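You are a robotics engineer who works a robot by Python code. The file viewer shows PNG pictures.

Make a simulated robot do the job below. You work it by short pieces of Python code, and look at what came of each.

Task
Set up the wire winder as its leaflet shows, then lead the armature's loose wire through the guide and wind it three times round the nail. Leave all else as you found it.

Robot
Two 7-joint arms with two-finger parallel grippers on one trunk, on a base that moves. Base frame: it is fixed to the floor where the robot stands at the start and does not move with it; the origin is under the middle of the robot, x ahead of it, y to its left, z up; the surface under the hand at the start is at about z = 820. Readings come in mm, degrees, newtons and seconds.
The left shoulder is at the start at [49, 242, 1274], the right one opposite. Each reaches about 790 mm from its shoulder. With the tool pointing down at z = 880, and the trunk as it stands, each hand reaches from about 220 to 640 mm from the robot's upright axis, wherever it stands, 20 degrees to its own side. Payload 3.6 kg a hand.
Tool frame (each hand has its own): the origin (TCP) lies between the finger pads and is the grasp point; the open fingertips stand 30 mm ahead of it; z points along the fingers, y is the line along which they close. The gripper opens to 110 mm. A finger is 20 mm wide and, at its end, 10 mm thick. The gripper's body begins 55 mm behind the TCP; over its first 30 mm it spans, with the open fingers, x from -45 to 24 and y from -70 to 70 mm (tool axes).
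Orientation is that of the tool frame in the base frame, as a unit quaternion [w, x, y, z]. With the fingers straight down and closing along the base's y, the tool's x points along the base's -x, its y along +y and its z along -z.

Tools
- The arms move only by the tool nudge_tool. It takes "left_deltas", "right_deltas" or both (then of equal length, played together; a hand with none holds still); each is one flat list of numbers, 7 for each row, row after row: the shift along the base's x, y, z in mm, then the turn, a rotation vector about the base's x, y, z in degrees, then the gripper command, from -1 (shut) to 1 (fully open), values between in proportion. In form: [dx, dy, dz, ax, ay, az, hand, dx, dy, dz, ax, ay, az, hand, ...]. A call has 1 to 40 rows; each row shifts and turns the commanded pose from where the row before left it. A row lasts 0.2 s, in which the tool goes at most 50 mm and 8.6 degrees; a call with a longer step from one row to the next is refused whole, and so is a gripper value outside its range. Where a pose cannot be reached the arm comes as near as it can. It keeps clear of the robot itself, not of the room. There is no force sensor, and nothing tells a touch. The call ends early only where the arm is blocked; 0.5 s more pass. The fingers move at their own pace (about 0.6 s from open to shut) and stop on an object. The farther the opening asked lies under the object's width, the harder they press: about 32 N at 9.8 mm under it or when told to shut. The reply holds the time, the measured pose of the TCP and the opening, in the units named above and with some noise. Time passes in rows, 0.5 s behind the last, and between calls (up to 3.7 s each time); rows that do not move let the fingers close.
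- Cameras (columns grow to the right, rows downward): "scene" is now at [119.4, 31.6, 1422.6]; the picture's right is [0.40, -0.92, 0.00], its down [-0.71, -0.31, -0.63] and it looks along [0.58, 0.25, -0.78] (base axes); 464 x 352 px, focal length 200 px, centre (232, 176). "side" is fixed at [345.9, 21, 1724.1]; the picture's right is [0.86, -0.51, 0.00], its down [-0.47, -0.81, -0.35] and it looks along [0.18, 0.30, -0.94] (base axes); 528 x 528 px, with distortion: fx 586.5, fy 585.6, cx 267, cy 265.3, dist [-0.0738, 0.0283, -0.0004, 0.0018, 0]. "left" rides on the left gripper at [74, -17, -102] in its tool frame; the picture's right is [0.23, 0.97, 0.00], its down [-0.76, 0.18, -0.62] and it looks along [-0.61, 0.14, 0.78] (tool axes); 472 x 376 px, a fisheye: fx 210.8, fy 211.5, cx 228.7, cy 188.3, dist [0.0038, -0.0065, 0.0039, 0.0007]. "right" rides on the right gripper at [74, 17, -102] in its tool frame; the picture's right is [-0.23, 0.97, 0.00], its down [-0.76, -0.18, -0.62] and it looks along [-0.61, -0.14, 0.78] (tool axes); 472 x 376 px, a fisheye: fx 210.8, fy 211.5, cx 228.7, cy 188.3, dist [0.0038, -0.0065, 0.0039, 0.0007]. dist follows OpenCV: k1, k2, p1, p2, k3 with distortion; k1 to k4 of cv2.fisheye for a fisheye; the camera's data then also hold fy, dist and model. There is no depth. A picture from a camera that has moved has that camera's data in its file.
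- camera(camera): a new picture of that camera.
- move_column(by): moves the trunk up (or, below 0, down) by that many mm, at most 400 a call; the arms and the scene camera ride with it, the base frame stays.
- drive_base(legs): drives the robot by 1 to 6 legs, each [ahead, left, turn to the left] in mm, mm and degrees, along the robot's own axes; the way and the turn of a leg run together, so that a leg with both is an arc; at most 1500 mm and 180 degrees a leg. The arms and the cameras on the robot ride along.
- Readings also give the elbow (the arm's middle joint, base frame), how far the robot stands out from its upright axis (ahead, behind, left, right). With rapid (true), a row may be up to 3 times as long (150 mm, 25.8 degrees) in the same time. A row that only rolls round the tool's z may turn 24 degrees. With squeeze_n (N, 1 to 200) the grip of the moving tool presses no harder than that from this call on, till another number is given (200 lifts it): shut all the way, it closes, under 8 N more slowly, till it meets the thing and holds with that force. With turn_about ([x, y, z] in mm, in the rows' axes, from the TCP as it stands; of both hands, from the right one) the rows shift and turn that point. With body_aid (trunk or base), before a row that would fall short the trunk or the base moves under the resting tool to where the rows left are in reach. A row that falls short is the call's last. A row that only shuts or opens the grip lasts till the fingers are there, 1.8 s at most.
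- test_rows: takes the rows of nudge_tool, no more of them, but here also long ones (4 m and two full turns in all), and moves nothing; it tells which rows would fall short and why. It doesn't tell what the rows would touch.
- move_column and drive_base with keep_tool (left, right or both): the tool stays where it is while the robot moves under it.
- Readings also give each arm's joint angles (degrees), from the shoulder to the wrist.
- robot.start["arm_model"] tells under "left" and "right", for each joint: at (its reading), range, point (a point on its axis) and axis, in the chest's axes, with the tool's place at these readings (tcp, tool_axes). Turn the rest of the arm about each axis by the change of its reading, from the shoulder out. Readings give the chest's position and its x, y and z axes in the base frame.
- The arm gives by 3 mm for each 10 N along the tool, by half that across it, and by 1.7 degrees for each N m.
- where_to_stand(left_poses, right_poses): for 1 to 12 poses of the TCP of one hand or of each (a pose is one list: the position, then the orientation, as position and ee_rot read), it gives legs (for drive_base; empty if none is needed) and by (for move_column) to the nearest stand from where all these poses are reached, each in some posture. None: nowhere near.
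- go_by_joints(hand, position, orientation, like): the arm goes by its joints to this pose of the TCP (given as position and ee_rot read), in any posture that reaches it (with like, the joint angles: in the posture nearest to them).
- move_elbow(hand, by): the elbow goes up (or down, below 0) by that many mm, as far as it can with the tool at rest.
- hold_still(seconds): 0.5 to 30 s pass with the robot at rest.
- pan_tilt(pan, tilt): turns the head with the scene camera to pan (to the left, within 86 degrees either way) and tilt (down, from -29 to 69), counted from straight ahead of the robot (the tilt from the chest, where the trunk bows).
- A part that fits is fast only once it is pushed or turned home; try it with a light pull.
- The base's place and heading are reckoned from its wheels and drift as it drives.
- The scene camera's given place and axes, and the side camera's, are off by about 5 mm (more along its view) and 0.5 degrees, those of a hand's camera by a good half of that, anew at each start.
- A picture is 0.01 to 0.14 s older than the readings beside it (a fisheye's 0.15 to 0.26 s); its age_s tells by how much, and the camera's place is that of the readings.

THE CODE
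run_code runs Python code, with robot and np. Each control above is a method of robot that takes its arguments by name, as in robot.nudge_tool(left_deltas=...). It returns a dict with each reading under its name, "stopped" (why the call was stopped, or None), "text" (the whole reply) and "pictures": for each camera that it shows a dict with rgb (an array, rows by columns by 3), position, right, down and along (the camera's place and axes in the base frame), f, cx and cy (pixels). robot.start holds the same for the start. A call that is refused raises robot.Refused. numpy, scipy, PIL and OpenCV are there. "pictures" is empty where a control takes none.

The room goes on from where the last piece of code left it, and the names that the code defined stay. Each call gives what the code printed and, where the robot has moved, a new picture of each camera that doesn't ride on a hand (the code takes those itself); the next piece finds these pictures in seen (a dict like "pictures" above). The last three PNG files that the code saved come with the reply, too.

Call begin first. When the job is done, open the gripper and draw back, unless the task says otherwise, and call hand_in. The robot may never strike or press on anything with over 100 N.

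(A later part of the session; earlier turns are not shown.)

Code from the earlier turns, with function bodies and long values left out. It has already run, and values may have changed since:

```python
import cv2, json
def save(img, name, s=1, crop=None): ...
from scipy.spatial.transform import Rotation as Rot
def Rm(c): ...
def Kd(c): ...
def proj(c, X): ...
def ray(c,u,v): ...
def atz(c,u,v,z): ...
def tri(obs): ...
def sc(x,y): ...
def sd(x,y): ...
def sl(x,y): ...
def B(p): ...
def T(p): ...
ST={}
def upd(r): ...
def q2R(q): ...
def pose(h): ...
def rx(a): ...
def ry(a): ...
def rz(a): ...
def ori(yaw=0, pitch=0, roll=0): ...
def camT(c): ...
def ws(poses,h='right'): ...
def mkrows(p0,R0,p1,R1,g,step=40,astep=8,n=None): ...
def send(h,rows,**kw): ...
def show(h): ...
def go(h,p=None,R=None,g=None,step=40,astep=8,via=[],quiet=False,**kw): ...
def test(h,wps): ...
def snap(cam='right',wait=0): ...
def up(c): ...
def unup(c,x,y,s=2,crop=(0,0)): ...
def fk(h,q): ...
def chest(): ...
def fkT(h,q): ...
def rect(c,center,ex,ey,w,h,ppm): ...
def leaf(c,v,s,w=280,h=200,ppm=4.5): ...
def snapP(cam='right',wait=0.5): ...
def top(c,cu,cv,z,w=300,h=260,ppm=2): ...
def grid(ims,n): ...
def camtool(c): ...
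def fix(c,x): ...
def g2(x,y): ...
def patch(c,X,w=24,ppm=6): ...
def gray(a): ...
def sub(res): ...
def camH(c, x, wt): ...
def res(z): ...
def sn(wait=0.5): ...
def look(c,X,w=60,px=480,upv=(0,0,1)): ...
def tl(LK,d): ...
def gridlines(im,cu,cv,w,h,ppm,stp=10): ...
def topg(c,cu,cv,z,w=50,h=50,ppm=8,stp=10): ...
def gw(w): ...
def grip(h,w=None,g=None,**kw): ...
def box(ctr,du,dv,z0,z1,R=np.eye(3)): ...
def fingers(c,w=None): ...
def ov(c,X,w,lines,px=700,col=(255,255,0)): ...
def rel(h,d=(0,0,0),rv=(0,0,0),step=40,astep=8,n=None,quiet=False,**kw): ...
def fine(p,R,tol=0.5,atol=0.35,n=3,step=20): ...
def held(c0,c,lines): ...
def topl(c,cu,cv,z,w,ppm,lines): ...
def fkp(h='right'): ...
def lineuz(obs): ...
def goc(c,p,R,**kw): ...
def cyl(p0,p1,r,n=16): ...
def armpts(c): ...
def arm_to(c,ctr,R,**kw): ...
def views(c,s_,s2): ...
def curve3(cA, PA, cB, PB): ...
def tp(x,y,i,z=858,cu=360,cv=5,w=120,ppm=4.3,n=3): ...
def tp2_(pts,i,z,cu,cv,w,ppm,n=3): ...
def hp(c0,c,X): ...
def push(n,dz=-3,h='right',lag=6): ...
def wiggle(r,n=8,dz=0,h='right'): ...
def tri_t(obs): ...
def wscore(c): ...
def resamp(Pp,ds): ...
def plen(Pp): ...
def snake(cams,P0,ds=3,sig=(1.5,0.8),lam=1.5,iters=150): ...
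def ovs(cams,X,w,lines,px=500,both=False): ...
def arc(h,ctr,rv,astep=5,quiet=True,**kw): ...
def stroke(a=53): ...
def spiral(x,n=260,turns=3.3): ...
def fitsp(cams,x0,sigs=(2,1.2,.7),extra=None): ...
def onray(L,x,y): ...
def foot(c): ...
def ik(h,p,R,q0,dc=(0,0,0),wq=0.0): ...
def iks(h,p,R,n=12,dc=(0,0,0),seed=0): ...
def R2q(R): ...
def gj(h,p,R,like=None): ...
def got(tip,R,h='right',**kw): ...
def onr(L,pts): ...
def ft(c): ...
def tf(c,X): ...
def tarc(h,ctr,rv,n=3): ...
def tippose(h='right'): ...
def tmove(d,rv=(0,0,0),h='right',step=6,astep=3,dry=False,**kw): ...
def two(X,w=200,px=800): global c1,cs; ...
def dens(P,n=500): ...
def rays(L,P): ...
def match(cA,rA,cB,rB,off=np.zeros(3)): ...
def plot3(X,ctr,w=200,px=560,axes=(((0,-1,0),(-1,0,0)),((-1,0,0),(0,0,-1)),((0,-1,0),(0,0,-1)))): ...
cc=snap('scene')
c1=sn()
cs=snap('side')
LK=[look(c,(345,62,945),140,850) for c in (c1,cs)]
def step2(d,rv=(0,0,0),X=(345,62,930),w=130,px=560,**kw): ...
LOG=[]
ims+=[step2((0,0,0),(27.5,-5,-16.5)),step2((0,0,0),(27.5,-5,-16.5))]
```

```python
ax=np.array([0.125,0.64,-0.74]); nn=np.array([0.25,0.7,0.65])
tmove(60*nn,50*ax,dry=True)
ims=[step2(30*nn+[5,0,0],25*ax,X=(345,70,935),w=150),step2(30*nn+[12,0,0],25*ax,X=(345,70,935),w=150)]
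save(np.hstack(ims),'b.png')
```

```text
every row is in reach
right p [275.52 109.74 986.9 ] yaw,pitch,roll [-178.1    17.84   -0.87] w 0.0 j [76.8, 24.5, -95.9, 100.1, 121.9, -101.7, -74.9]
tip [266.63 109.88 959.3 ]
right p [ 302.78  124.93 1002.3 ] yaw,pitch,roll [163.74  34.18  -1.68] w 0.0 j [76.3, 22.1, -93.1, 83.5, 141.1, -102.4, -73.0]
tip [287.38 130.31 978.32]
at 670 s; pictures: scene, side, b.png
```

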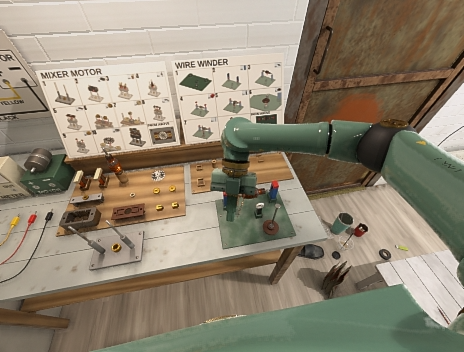

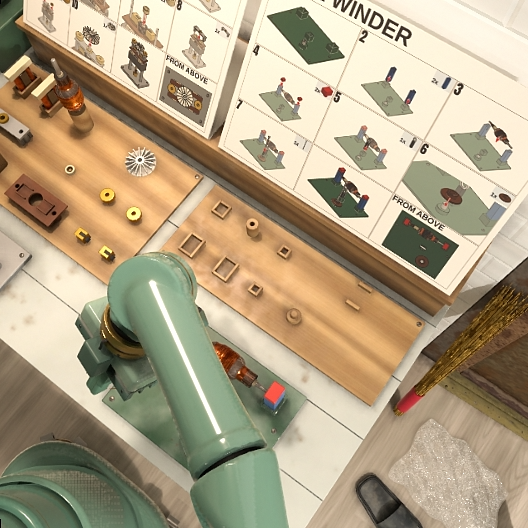

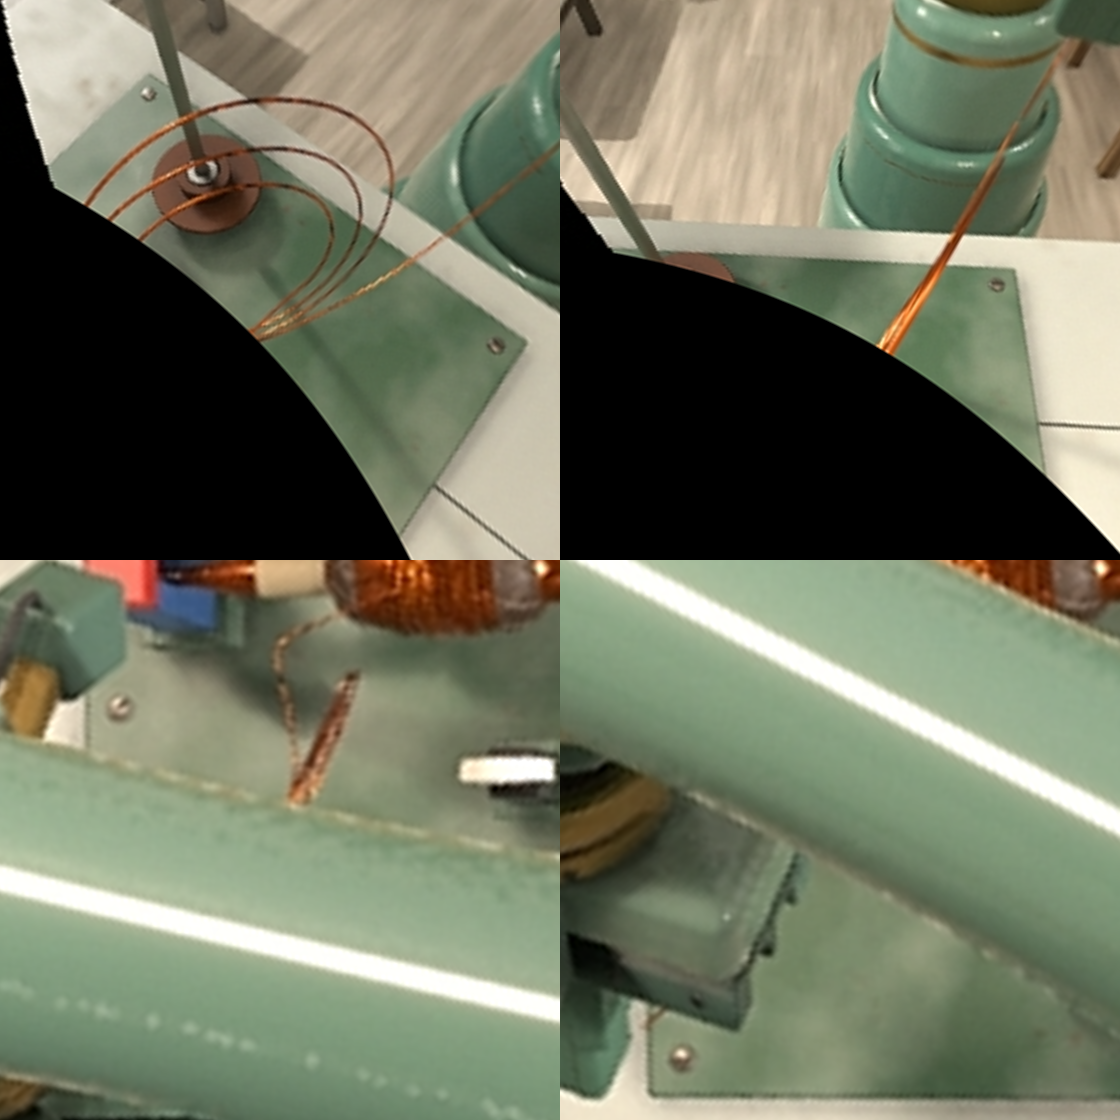

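```python
def tgo(t1,R1,h='right',**kw):
    t,R=tippose(h); return tmove(np.array(t1,float)-t,Rot.from_matrix(R1@R.T).as_rotvec(degrees=True),h=h,**kw)
def view(X,w=200,px=600):
    global c1,cs,cc
    c1=sn(); cs=snap('side'); cc=snap('scene')
    save(np.hstack([cv2.resize(c1['rgb'],(int(472*px/376),px),interpolation=cv2.INTER_CUBIC),look(cs,X,w,px)[0],look(cc,X,w,px)[0]]),'b.png')
tgo((255,80,950),ori(-215),dry=True)
tgo((255,80,950),ori(-215))
view((335,80,920))
```

```text
every row is in reach
right p [254.1   80.36 980.9 ] yaw,pitch,roll [145.17   0.06  -0.57] w 0.0 j [80.4, 32.3, -104.5, 120.4, 96.4, -92.0, -26.1]
tip [254.24  80.61 951.9 ]
at 674 s; pictures: scene, side, b.png
```

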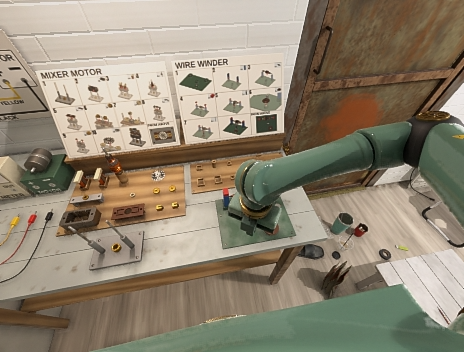

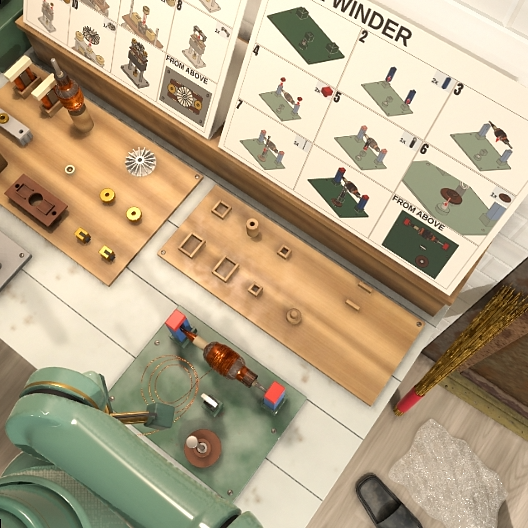

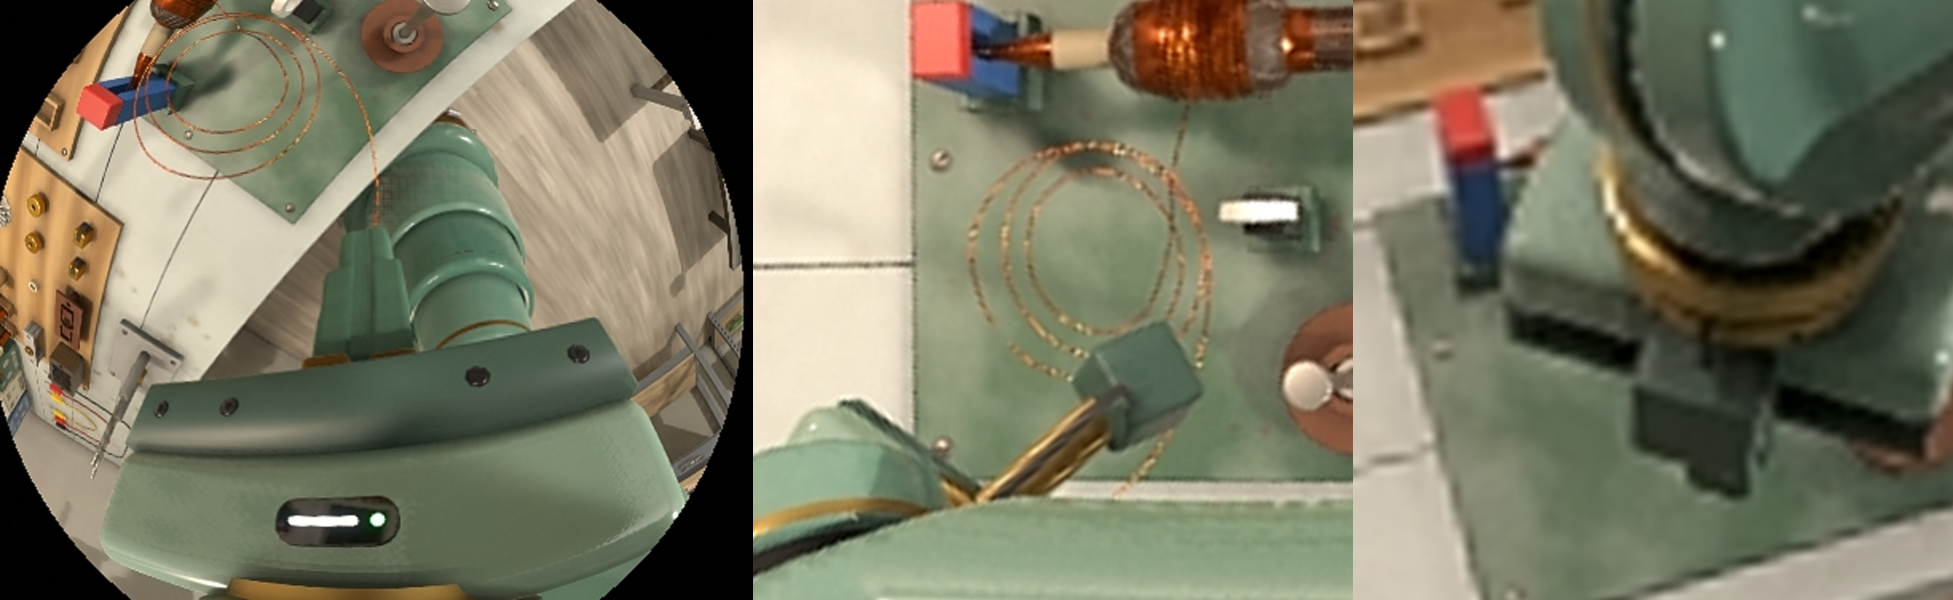

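```python
def frame(z,y):
    z=np.array(z,float); z/=np.linalg.norm(z); y=np.array(y,float); y-=z*(y@z); y/=np.linalg.norm(y); return np.stack([np.cross(y,z),y,z],1)
show('left')
for sg in (1,-1):
    RL=frame((0,-0.82,-0.57),sg*np.array([0,-0.57,0.82])); print(sg,'x',RL[:,0])
    iks('left',np.array([345,120,965])-29*RL[:,2],RL,n=16)
print(T(ST['right_elbow']),fkT('right',np.array(ST['right_joint angles']))[2])
```

```text
left p [ 227.86  660.71 1235.3 ] yaw,pitch,roll [-85.16   0.28  -0.24] w 110.2 j [-30.2, 85.4, 58.8, 114.8, 161.6, -152.5, 2.0]
1 x [1. 0. 0.]
1 [  85.   23. -122.   92.  -22.   14.   -4.] margin 25 elbow [ 257.  520. 1256.]
5 [  54.   27.  -77.   92. -100.   45.   31.] margin 50 elbow [ 193.  542. 1133.]
10 [  26.    9.  -33.   92.   90.  -87. -120.] margin 32 elbow [ 106.  454. 1035.]
-1 x [-1. -0.  0.]
1 [  92.   18. -132.   92.   24.   15.  137.] margin 15 elbow [ 268.  499. 1285.]
6 [  42.   23.  -60.   92. -115.   60. -154.] margin 18 elbow [ 160.  523. 1088.]
7 [  57.   28.  -82.   92.  -96.   42. -148.] margin 24 elbow [ 200.  544. 1144.]
10 [ 31.  14. -42.  92.  92. -78.  60.] margin 37 elbow [ 124.  483. 1049.]
[ 236.56 -203.49 1241.8 ] [[ -36.05    8.5  1312.39]
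 [ -36.12  -59.5  1312.4 ]
 [  40.9  -109.59 1294.61]
 [ 233.85 -202.63 1242.76]
 [ 258.58 -114.17 1212.85]
 [ 253.19   77.02 1170.66]
 [ 253.39   77.45 1115.68]]
at 674 s; pictures: none, as the robot has not moved
```

```python
RL=frame((0,-0.82,-0.57),(0,-0.57,0.82))
pL=np.array([350,380,1160.])
q,e=ik('left',pL,RL,np.array([54,27,-77,92,-100,45,31.]),wq=0.01); print(q,e,fkT('left',q)[2][3])
gj('left',pL,RL,like=q)
save(snap('left',0.5),'c.png',2)
```

```text
[ 62.98  64.29 -59.92 107.09 -76.32  74.15   8.86] 0.002192722901844713 [ 108.51  693.96 1245.15]
left p [ 349.84  378.72 1160.5 ] yaw,pitch,roll [179.96  -0.13  55.35] w 110.2 j [63.1, 64.1, -59.7, 107.2, -76.4, 74.2, 9.2]
at 680 s; pictures: scene, side, c.png
```

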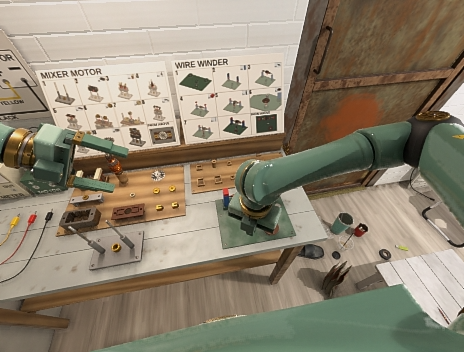

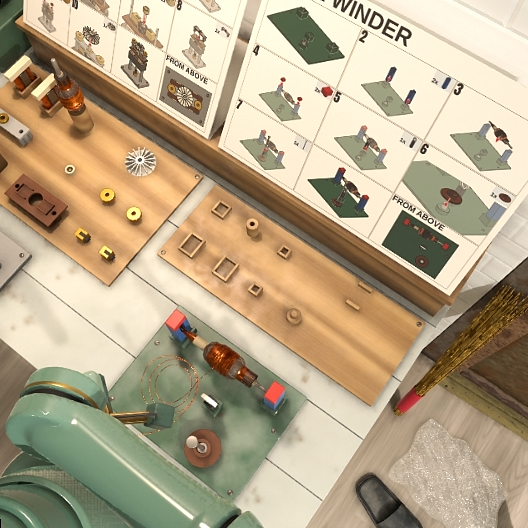

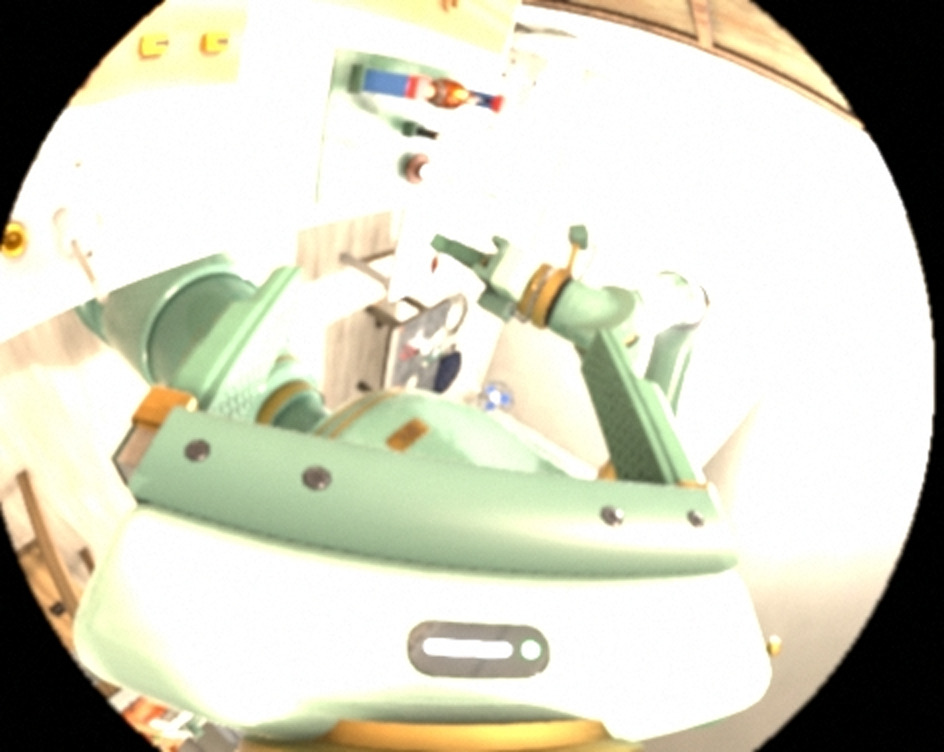

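```python
RL=frame((-0.28,-0.82,-0.5),(-0.15,-0.48,0.86))
got((375,200,1000),RL,h='left',g=gw(24))
c1=sn(); cs=snap('side'); cl=snapP('left',0); cc=snap('scene')
LK=[look(c,(350,95,935),160,700,upv=u_) for c,u_ in ((c1,(1,0,0)),(cs,(1,0,0)),(cl,(0,0,1)),(cc,(0,0,1)))]
save(grid([l[0] for l in LK],2),'b.png')
```

```text
left p [ 383.33  224.64 1015.5 ] yaw,pitch,roll [161.3    0.97  60.02] w 24.4 j [59.7, 28.8, -71.3, 73.7, -80.4, 79.3, -16.3]
at 682 s; pictures: scene, side, b.png
```

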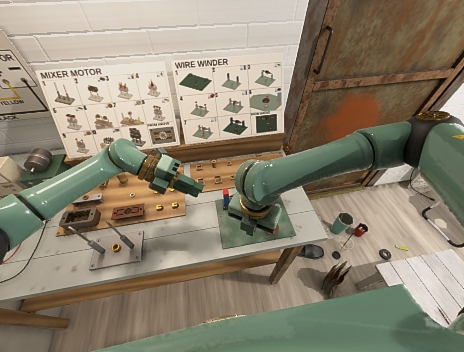

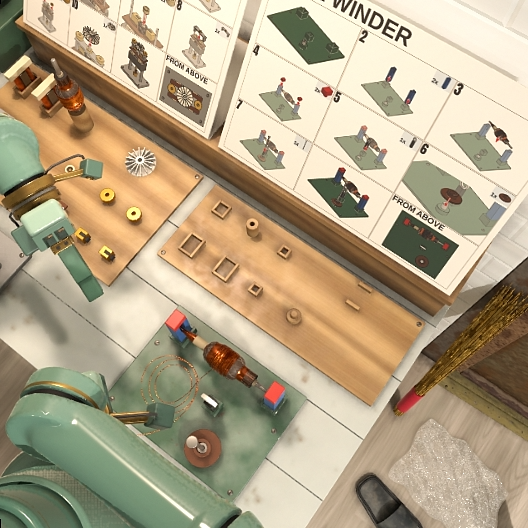

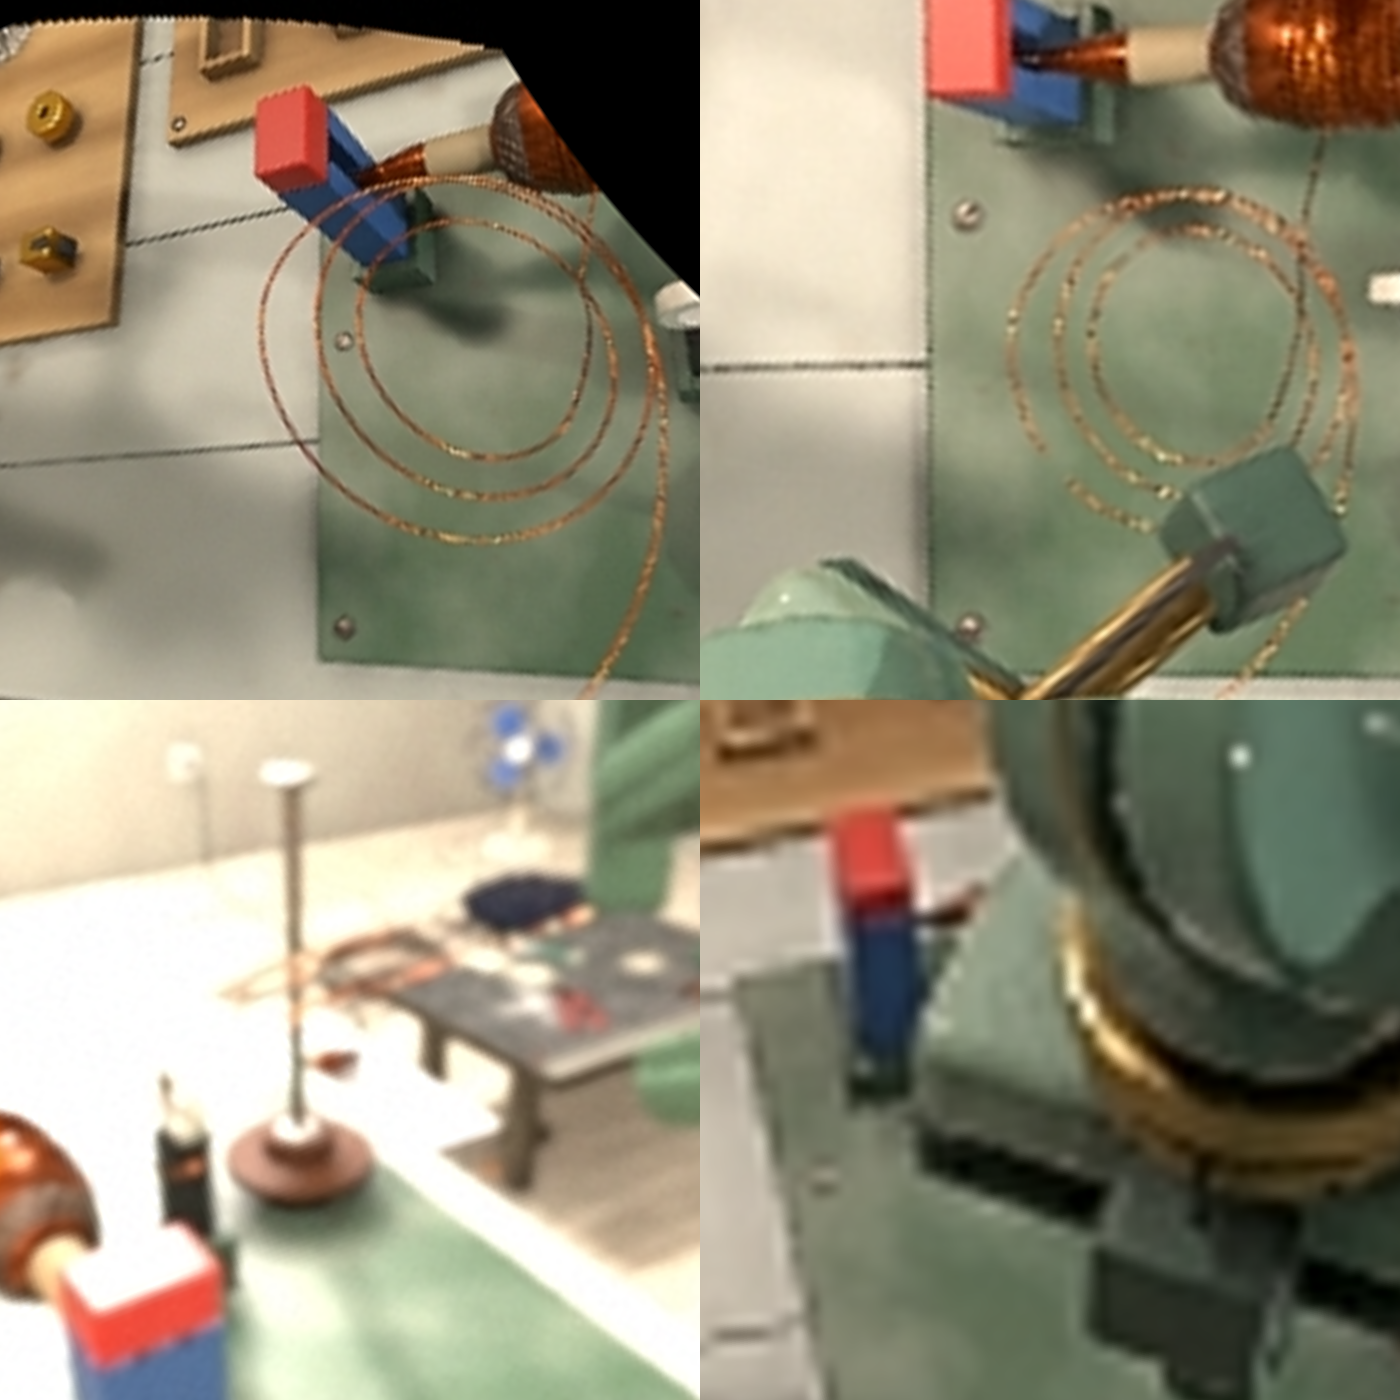

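```python
H3=[(480,541),(400,525),(330,480),(280,415),(261,335),(272,270),(310,222),(370,190),(445,177)]
S3=[(480,530),(400,505),(345,450),(315,385),(312,320),(335,265),(380,222),(440,196),(500,189)]
H2=[(480,498),(410,481),(350,430),(320,360),(320,295),(345,235),(390,195)]
S2=[(480,495),(420,475),(378,425),(358,360),(362,295),(390,240),(440,202)]
def cv(LA,PA,LB,PB):
    A=[onray(LA,*p) for p in dens(np.array(PA,float),14)]; Bq=[onray(LB,*p) for p in dens(np.array(PB,float),60)]
    return curve3(LA[1](0,0)[0],A,LB[1](0,0)[0],Bq)
Q3=cv(LK[0],H3,LK[1],S3); Q2=cv(LK[0],H2,LK[1],S2)
print(Q3);print(Q2)
print(tl(LK,{'screw1':[(0,345,341),(1,267,215)],'screw2':[(0,345,627),(1,270,627)],'cap':[(0,290,130),(1,268,48)]}))
save(ov(cl,(350,95,945),160,[Q3,Q2],700,(0,0,255)),'b.png')
```

```text
[[  308.29    78.56   892.5 ]
 [  412.72  1427.22 -3871.75]
 [  313.21    52.16  1035.24]
 [  319.79    71.86  1001.6 ]
 [  312.21    43.79  1051.41]
 [  329.3     83.51   987.55]
 [  311.97    39.45  1059.02]
 [  339.72    90.55   979.2 ]
 [  311.91    36.57  1063.44]
 [  350.28    93.5    974.12]
 [  360.48    93.04   969.01]
 [  369.59    89.63   962.56]
 [  376.72    84.03   955.48]
 [  381.87    77.     947.89]
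 [  385.01    69.08   940.4 ]]
[[ 316.8    70.17  920.56]
 [ 429.36  471.36 -510.81]
 [ 319.27   83.12  903.34]
 [ 338.    155.04  682.65]
 [ 321.15   55.18 1024.49]
 [ 331.93   74.29  988.34]
 [ 319.52   48.42 1037.86]
 [ 340.62   80.51  977.94]
 [ 318.86   44.3  1045.32]
 [ 348.9    83.61  971.36]
 [ 318.53   41.27 1050.1 ]
 [ 357.11   84.76  965.86]
 [ 318.39   38.9  1053.23]
 [ 364.74   83.96  961.2 ]
 [ 371.55   81.53  956.63]
 [ 377.41   77.78  951.35]]
screw1 [387.74 146.74 828.48] [array([ 0. , -0.9]), array([-0.8, -0. ])]
screw2 [281.74 140.57 843.07] [array([-0., -0.]), array([-0.,  0.])]
cap [420.8  118.72 922.75] [array([ 0.1, -0.8]), array([-0.5, -0.1])]
{'screw1': array([387.74, 146.74, 828.48]), 'screw2': array([281.74, 140.57, 843.07]), 'cap': array([420.8 , 118.72, 922.75])}
at 682 s; pictures: b.png
```

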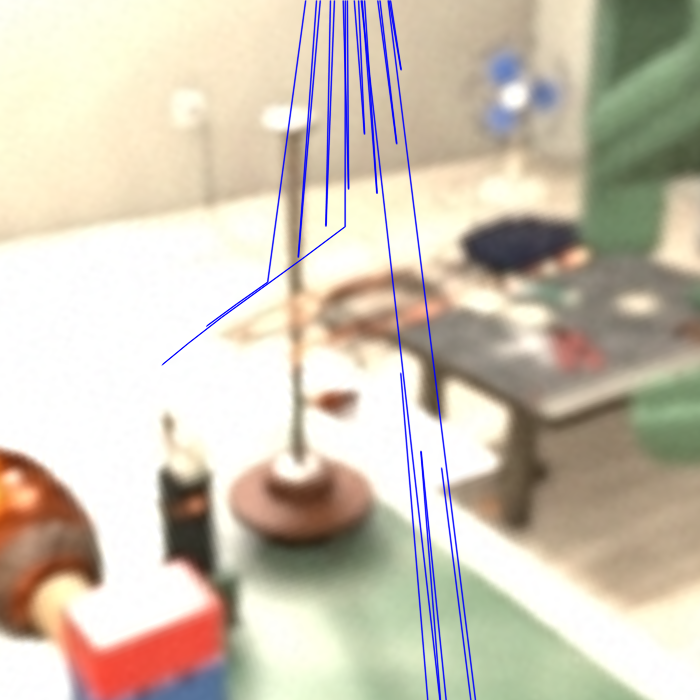

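```python
def enh(im,g=3):
    f=im.astype(np.float32); return np.clip(255-(255-f)*g,0,255).astype(np.uint8)
def avg(cam,n=4,wait=0.5):
    c=snapP(cam,wait); c['rgb']=np.mean([c['rgb']]+[snap(cam)['rgb'] for i in range(n-1)],0).astype(np.uint8); return c
got((345,165,1000),RL,h='left'); cl1=avg('left')
got((345,165,945),RL,h='left'); cl2=avg('left')
c1=sn(); cs=snap('side')
LK=[look(c,(350,80,945),140,800) for c in (cl1,cl2)]
save(np.vstack([np.hstack([l[0] for l in LK]),np.hstack([enh(l[0],2.5) for l in LK])]),'b.png')
```

```text
left p [ 354.19  191.14 1014.9 ] yaw,pitch,roll [161.85   0.48  59.78] w 24.4 j [57.3, 28.5, -71.5, 82.2, -82.8, 71.3, -6.5]
left p [352.67 188.31 959.7 ] yaw,pitch,roll [161.34   0.46  60.04] w 24.4 j [53.5, 24.8, -72.9, 73.2, -81.9, 71.4, -15.6]
at 685 s; pictures: scene, side, b.png
```

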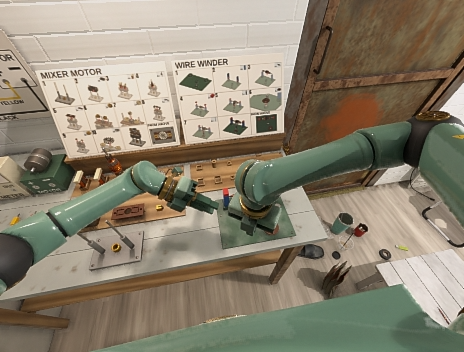

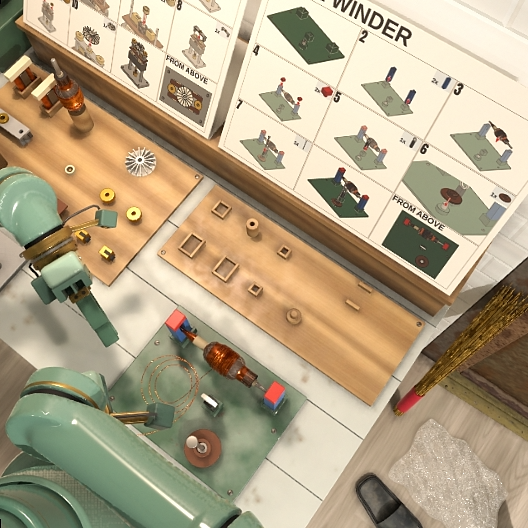

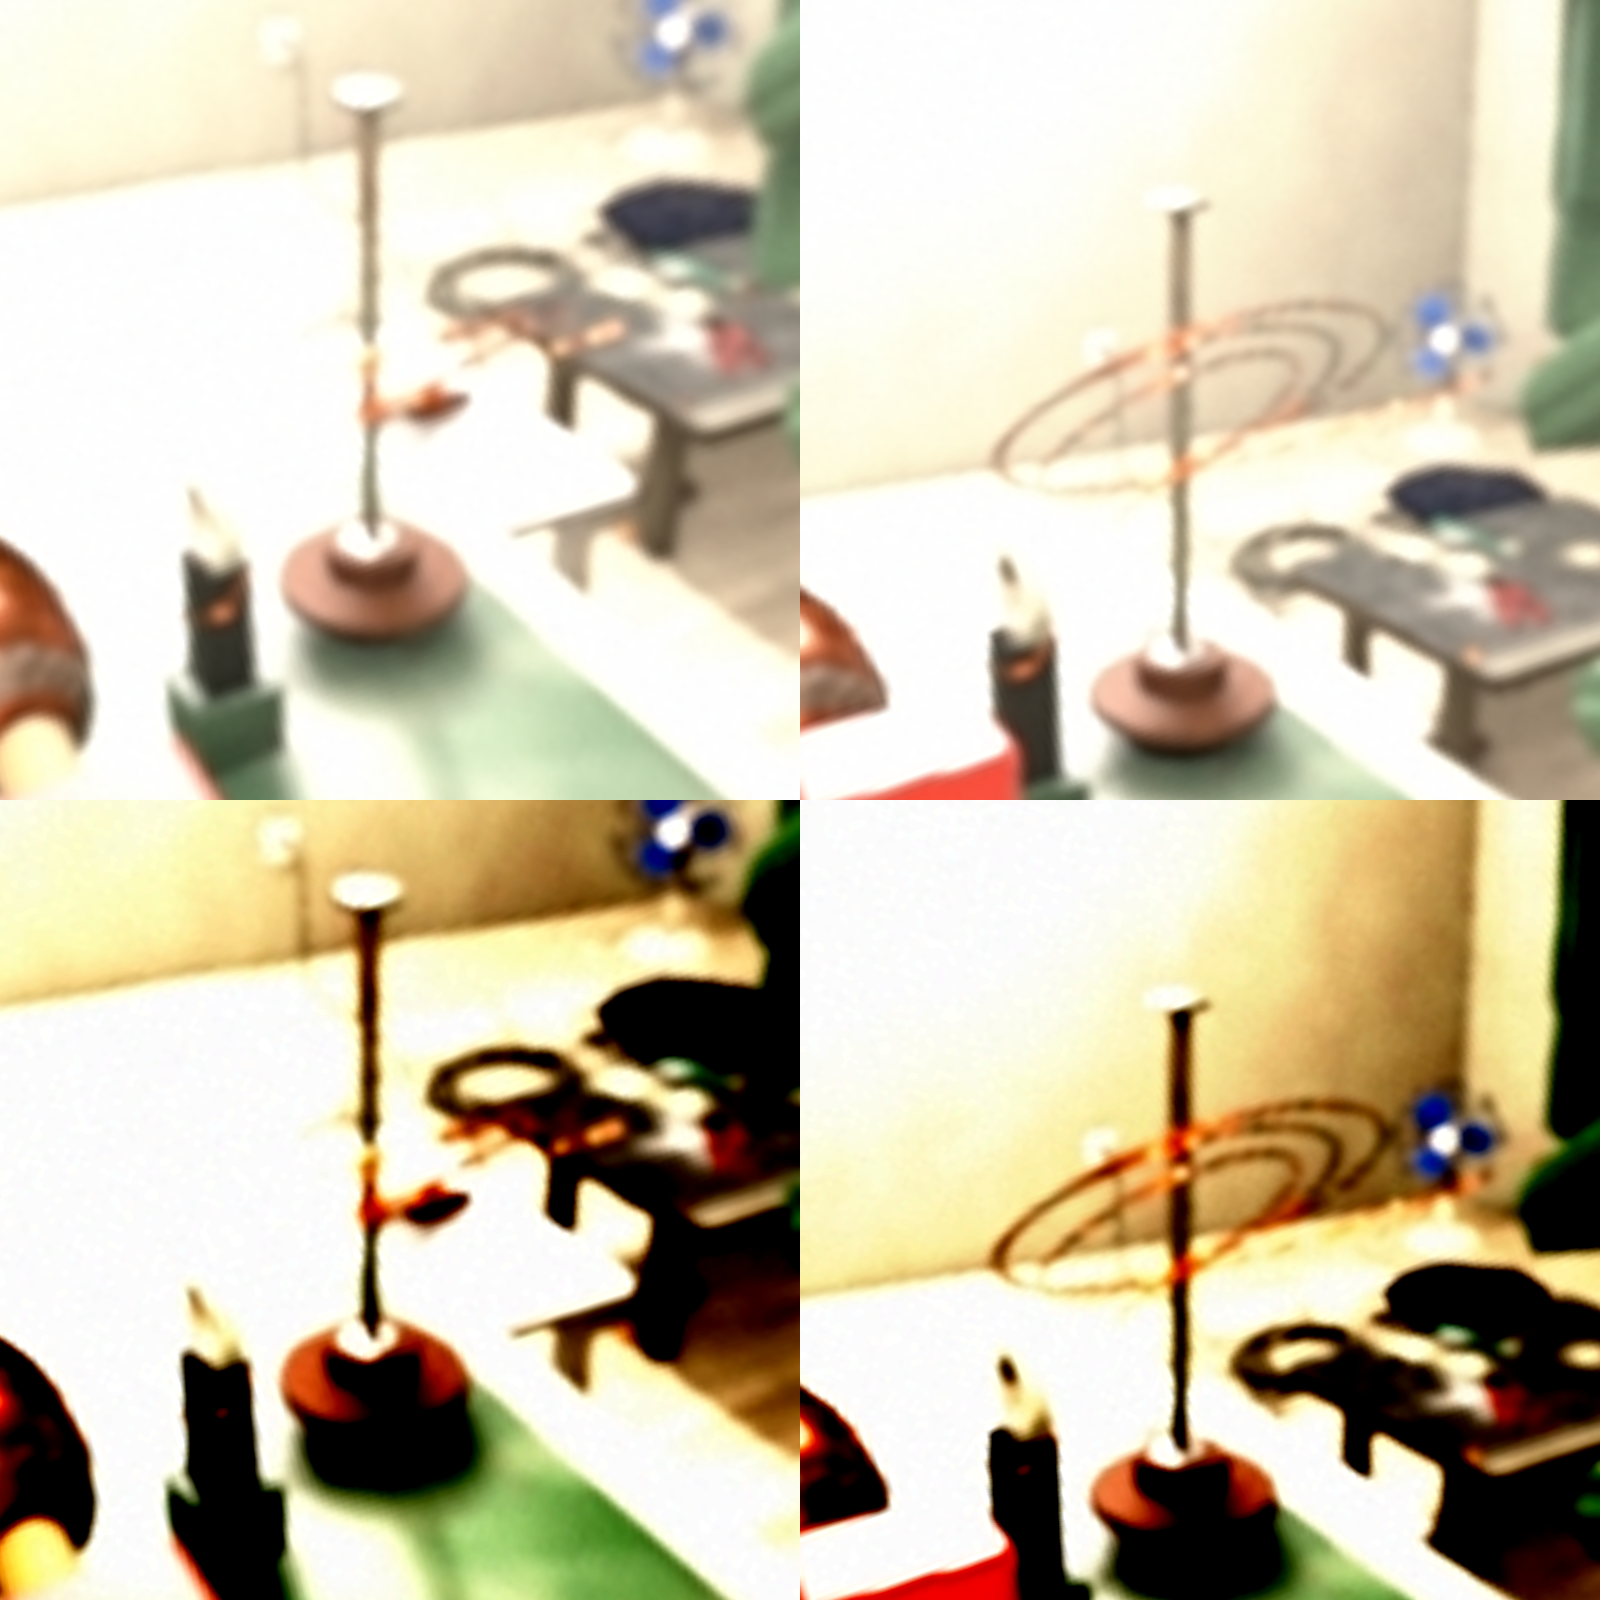

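```python
LR=look(c1,(350,95,935),160,700,upv=(1,0,0))
L3=[(590,330),(560,308),(500,305),(440,322),(380,343),(300,375),(230,415),(198,455)]
L2=[(538,345),(510,322),(450,324),(380,343),(300,375),(230,415),(198,455)]
Q3=cv(LR,H3,LK[1],L3); Q2=cv(LR,H2,LK[1],L2); print(Q3); print(Q2)
print(tl([LR,LK[1],look(cs,(350,95,935),160,700,upv=(1,0,0))],{}))
print(proj(cl2,(306.5,-10.3,977)),LK[1][2](np.array([[306.5,-10.3,977],[363.2,17.3,908]])))
save(ovs([c1,cs,cl2],(350,95,945),140,[Q3,Q2],600),'b.png')
```

```text
[[306.92  60.65 955.74]
 [307.85  68.67 956.31]
 [310.57  76.64 956.59]
 [314.95  84.13 957.33]
 [320.71  90.47 959.14]
 [327.64  95.28 961.59]
 [335.74  98.44 963.53]
 [345.04 100.31 963.93]
 [355.31 100.94 962.43]
 [365.2   98.73 959.59]
 [373.44  93.41 955.57]
 [379.46  86.26 950.71]
 [384.4   78.69 943.52]]
[[314.29  61.12 952.8 ]
 [315.09  67.01 952.76]
 [317.14  72.87 952.54]
 [320.28  78.19 953.01]
 [324.25  82.4  954.79]
 [328.96  85.49 957.11]
 [334.37  87.75 958.93]
 [340.46  89.38 959.75]
 [347.09  90.31 959.61]
 [354.02  90.28 958.79]
 [361.1   89.24 957.17]
 [368.02  87.14 954.69]
 [374.3   83.82 951.54]
 [379.64  79.38 947.39]]
{}
[[314.27 113.5 ]] [[365.98 178.3 ]
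 [203.69 510.58]]
at 685 s; pictures: b.png
```

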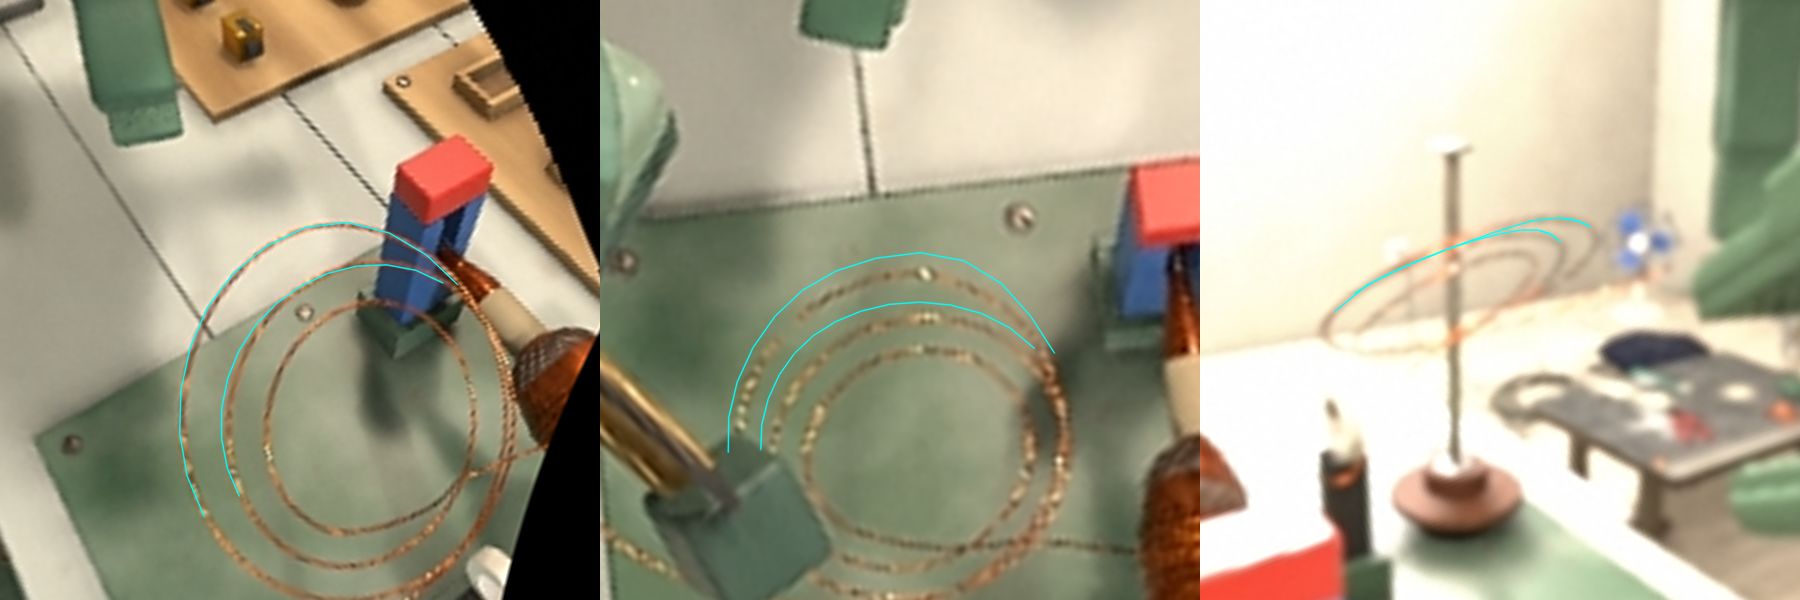

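```python
RL=frame((-0.1,-0.92,-0.35),(0.25,-0.36,0.9)); RIM=np.array([349,99,965.])
got(RIM-45*RL[:,2],RL,h='left',g=gw(20),step=20)
tgo(RIM-12*RL[:,2],RL,h='left')
def fingT(h,L=29):
    p,R=pose(h); w=ST[h+'_grip_width']
    return [p+np.array([[10,s_*w/2,0],[10,s_*w/2,L],[-10,s_*w/2,L],[-10,s_*w/2,0]])@R.T for s_ in (1,-1)]
def v3(X,w=100,px=600,lines=None):
    global c1,cs,cl
    c1=sn(); cs=snap('side'); cl=avg('left',3,0)
    save(ovs([c1,cs,cl],X,w,lines or [],px,both=lines is not None),'b.png')
v3((350,95,962),100,600,fingT('left'))
```

```text
left p [355.41 169.35 990.4 ] yaw,pitch,roll [179.93  15.85  68.68] w 20.6 j [46.4, 27.4, -65.6, 82.7, -77.1, 56.4, 12.1]
left p [353.54 137.68 980.5 ] yaw,pitch,roll [179.68  15.76  68.5 ] w 20.6 j [46.4, 22.6, -67.2, 79.5, -78.4, 54.0, 13.2]
tip [350.5  110.72 970.27]
at 689 s; pictures: scene, side, b.png
```

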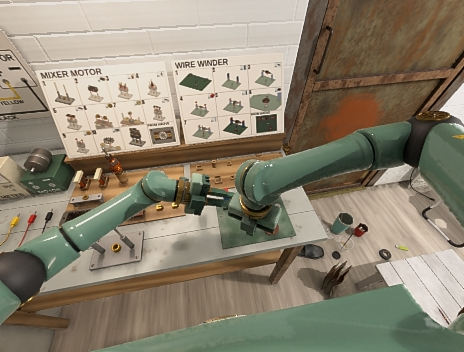

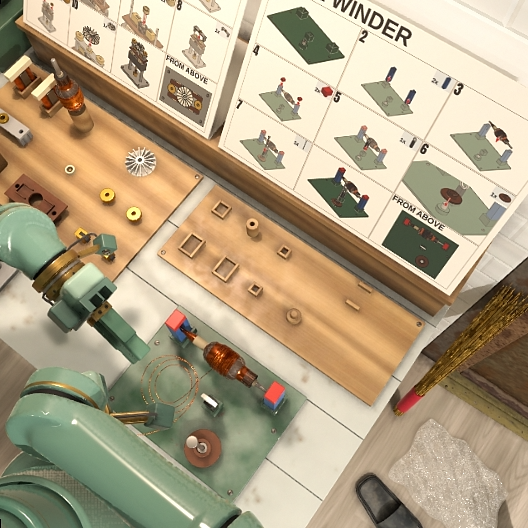

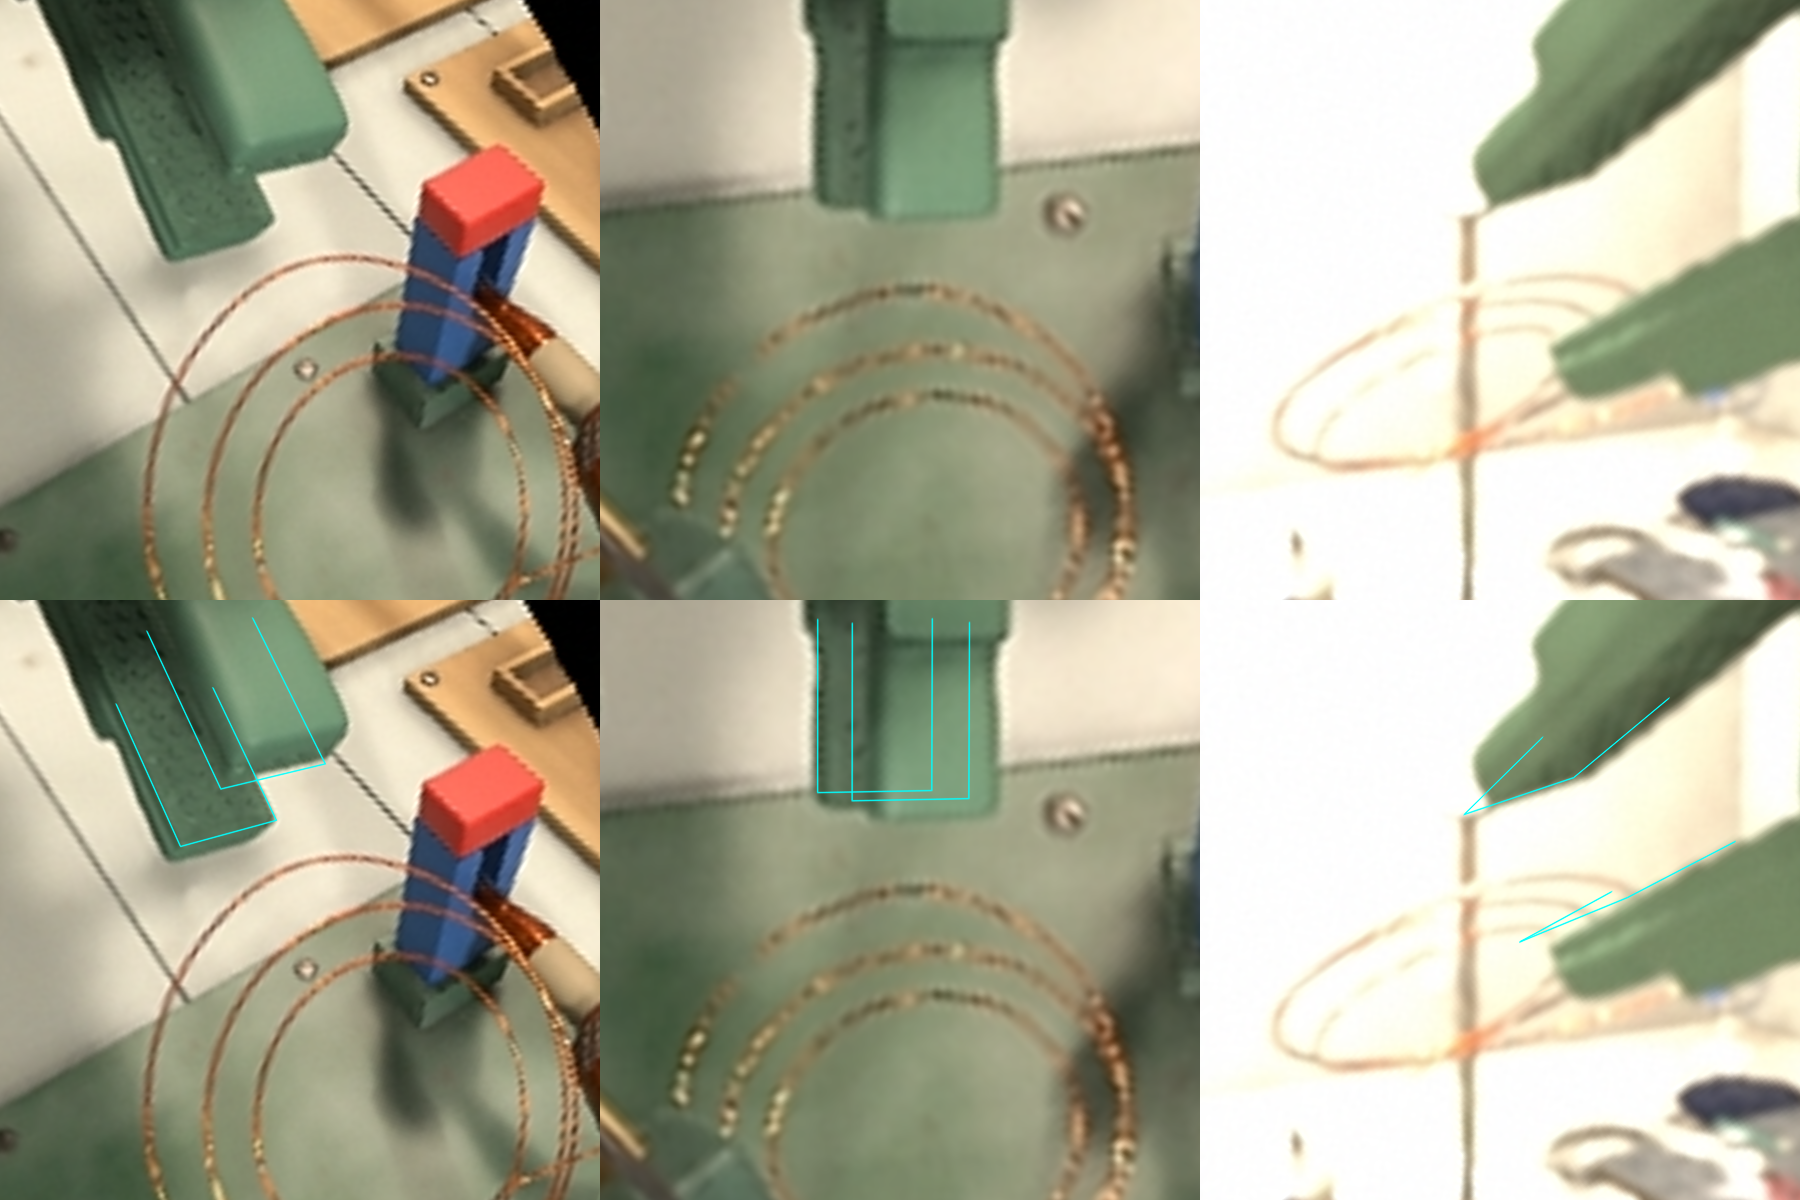

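```python
tmove(18*RL[:,2],h='left',step=4)
a=[sn(),snap('side'),avg('left',3,0)]
grip('left',g=-1)
b=[sn(),snap('side'),avg('left',3,0)]
save(np.vstack([ovs(x,(350,90,962),100,[],600) for x in (a,b)]),'b.png')
```

```text
left p [352.42 120.89 973.5 ] yaw,pitch,roll [179.68  15.76  68.5 ] w 20.6 j [46.2, 20.0, -67.9, 77.6, -79.0, 52.8, 13.5]
tip [349.38  93.93 963.27]
width 0.0
at 692 s; pictures: scene, side, b.png
```

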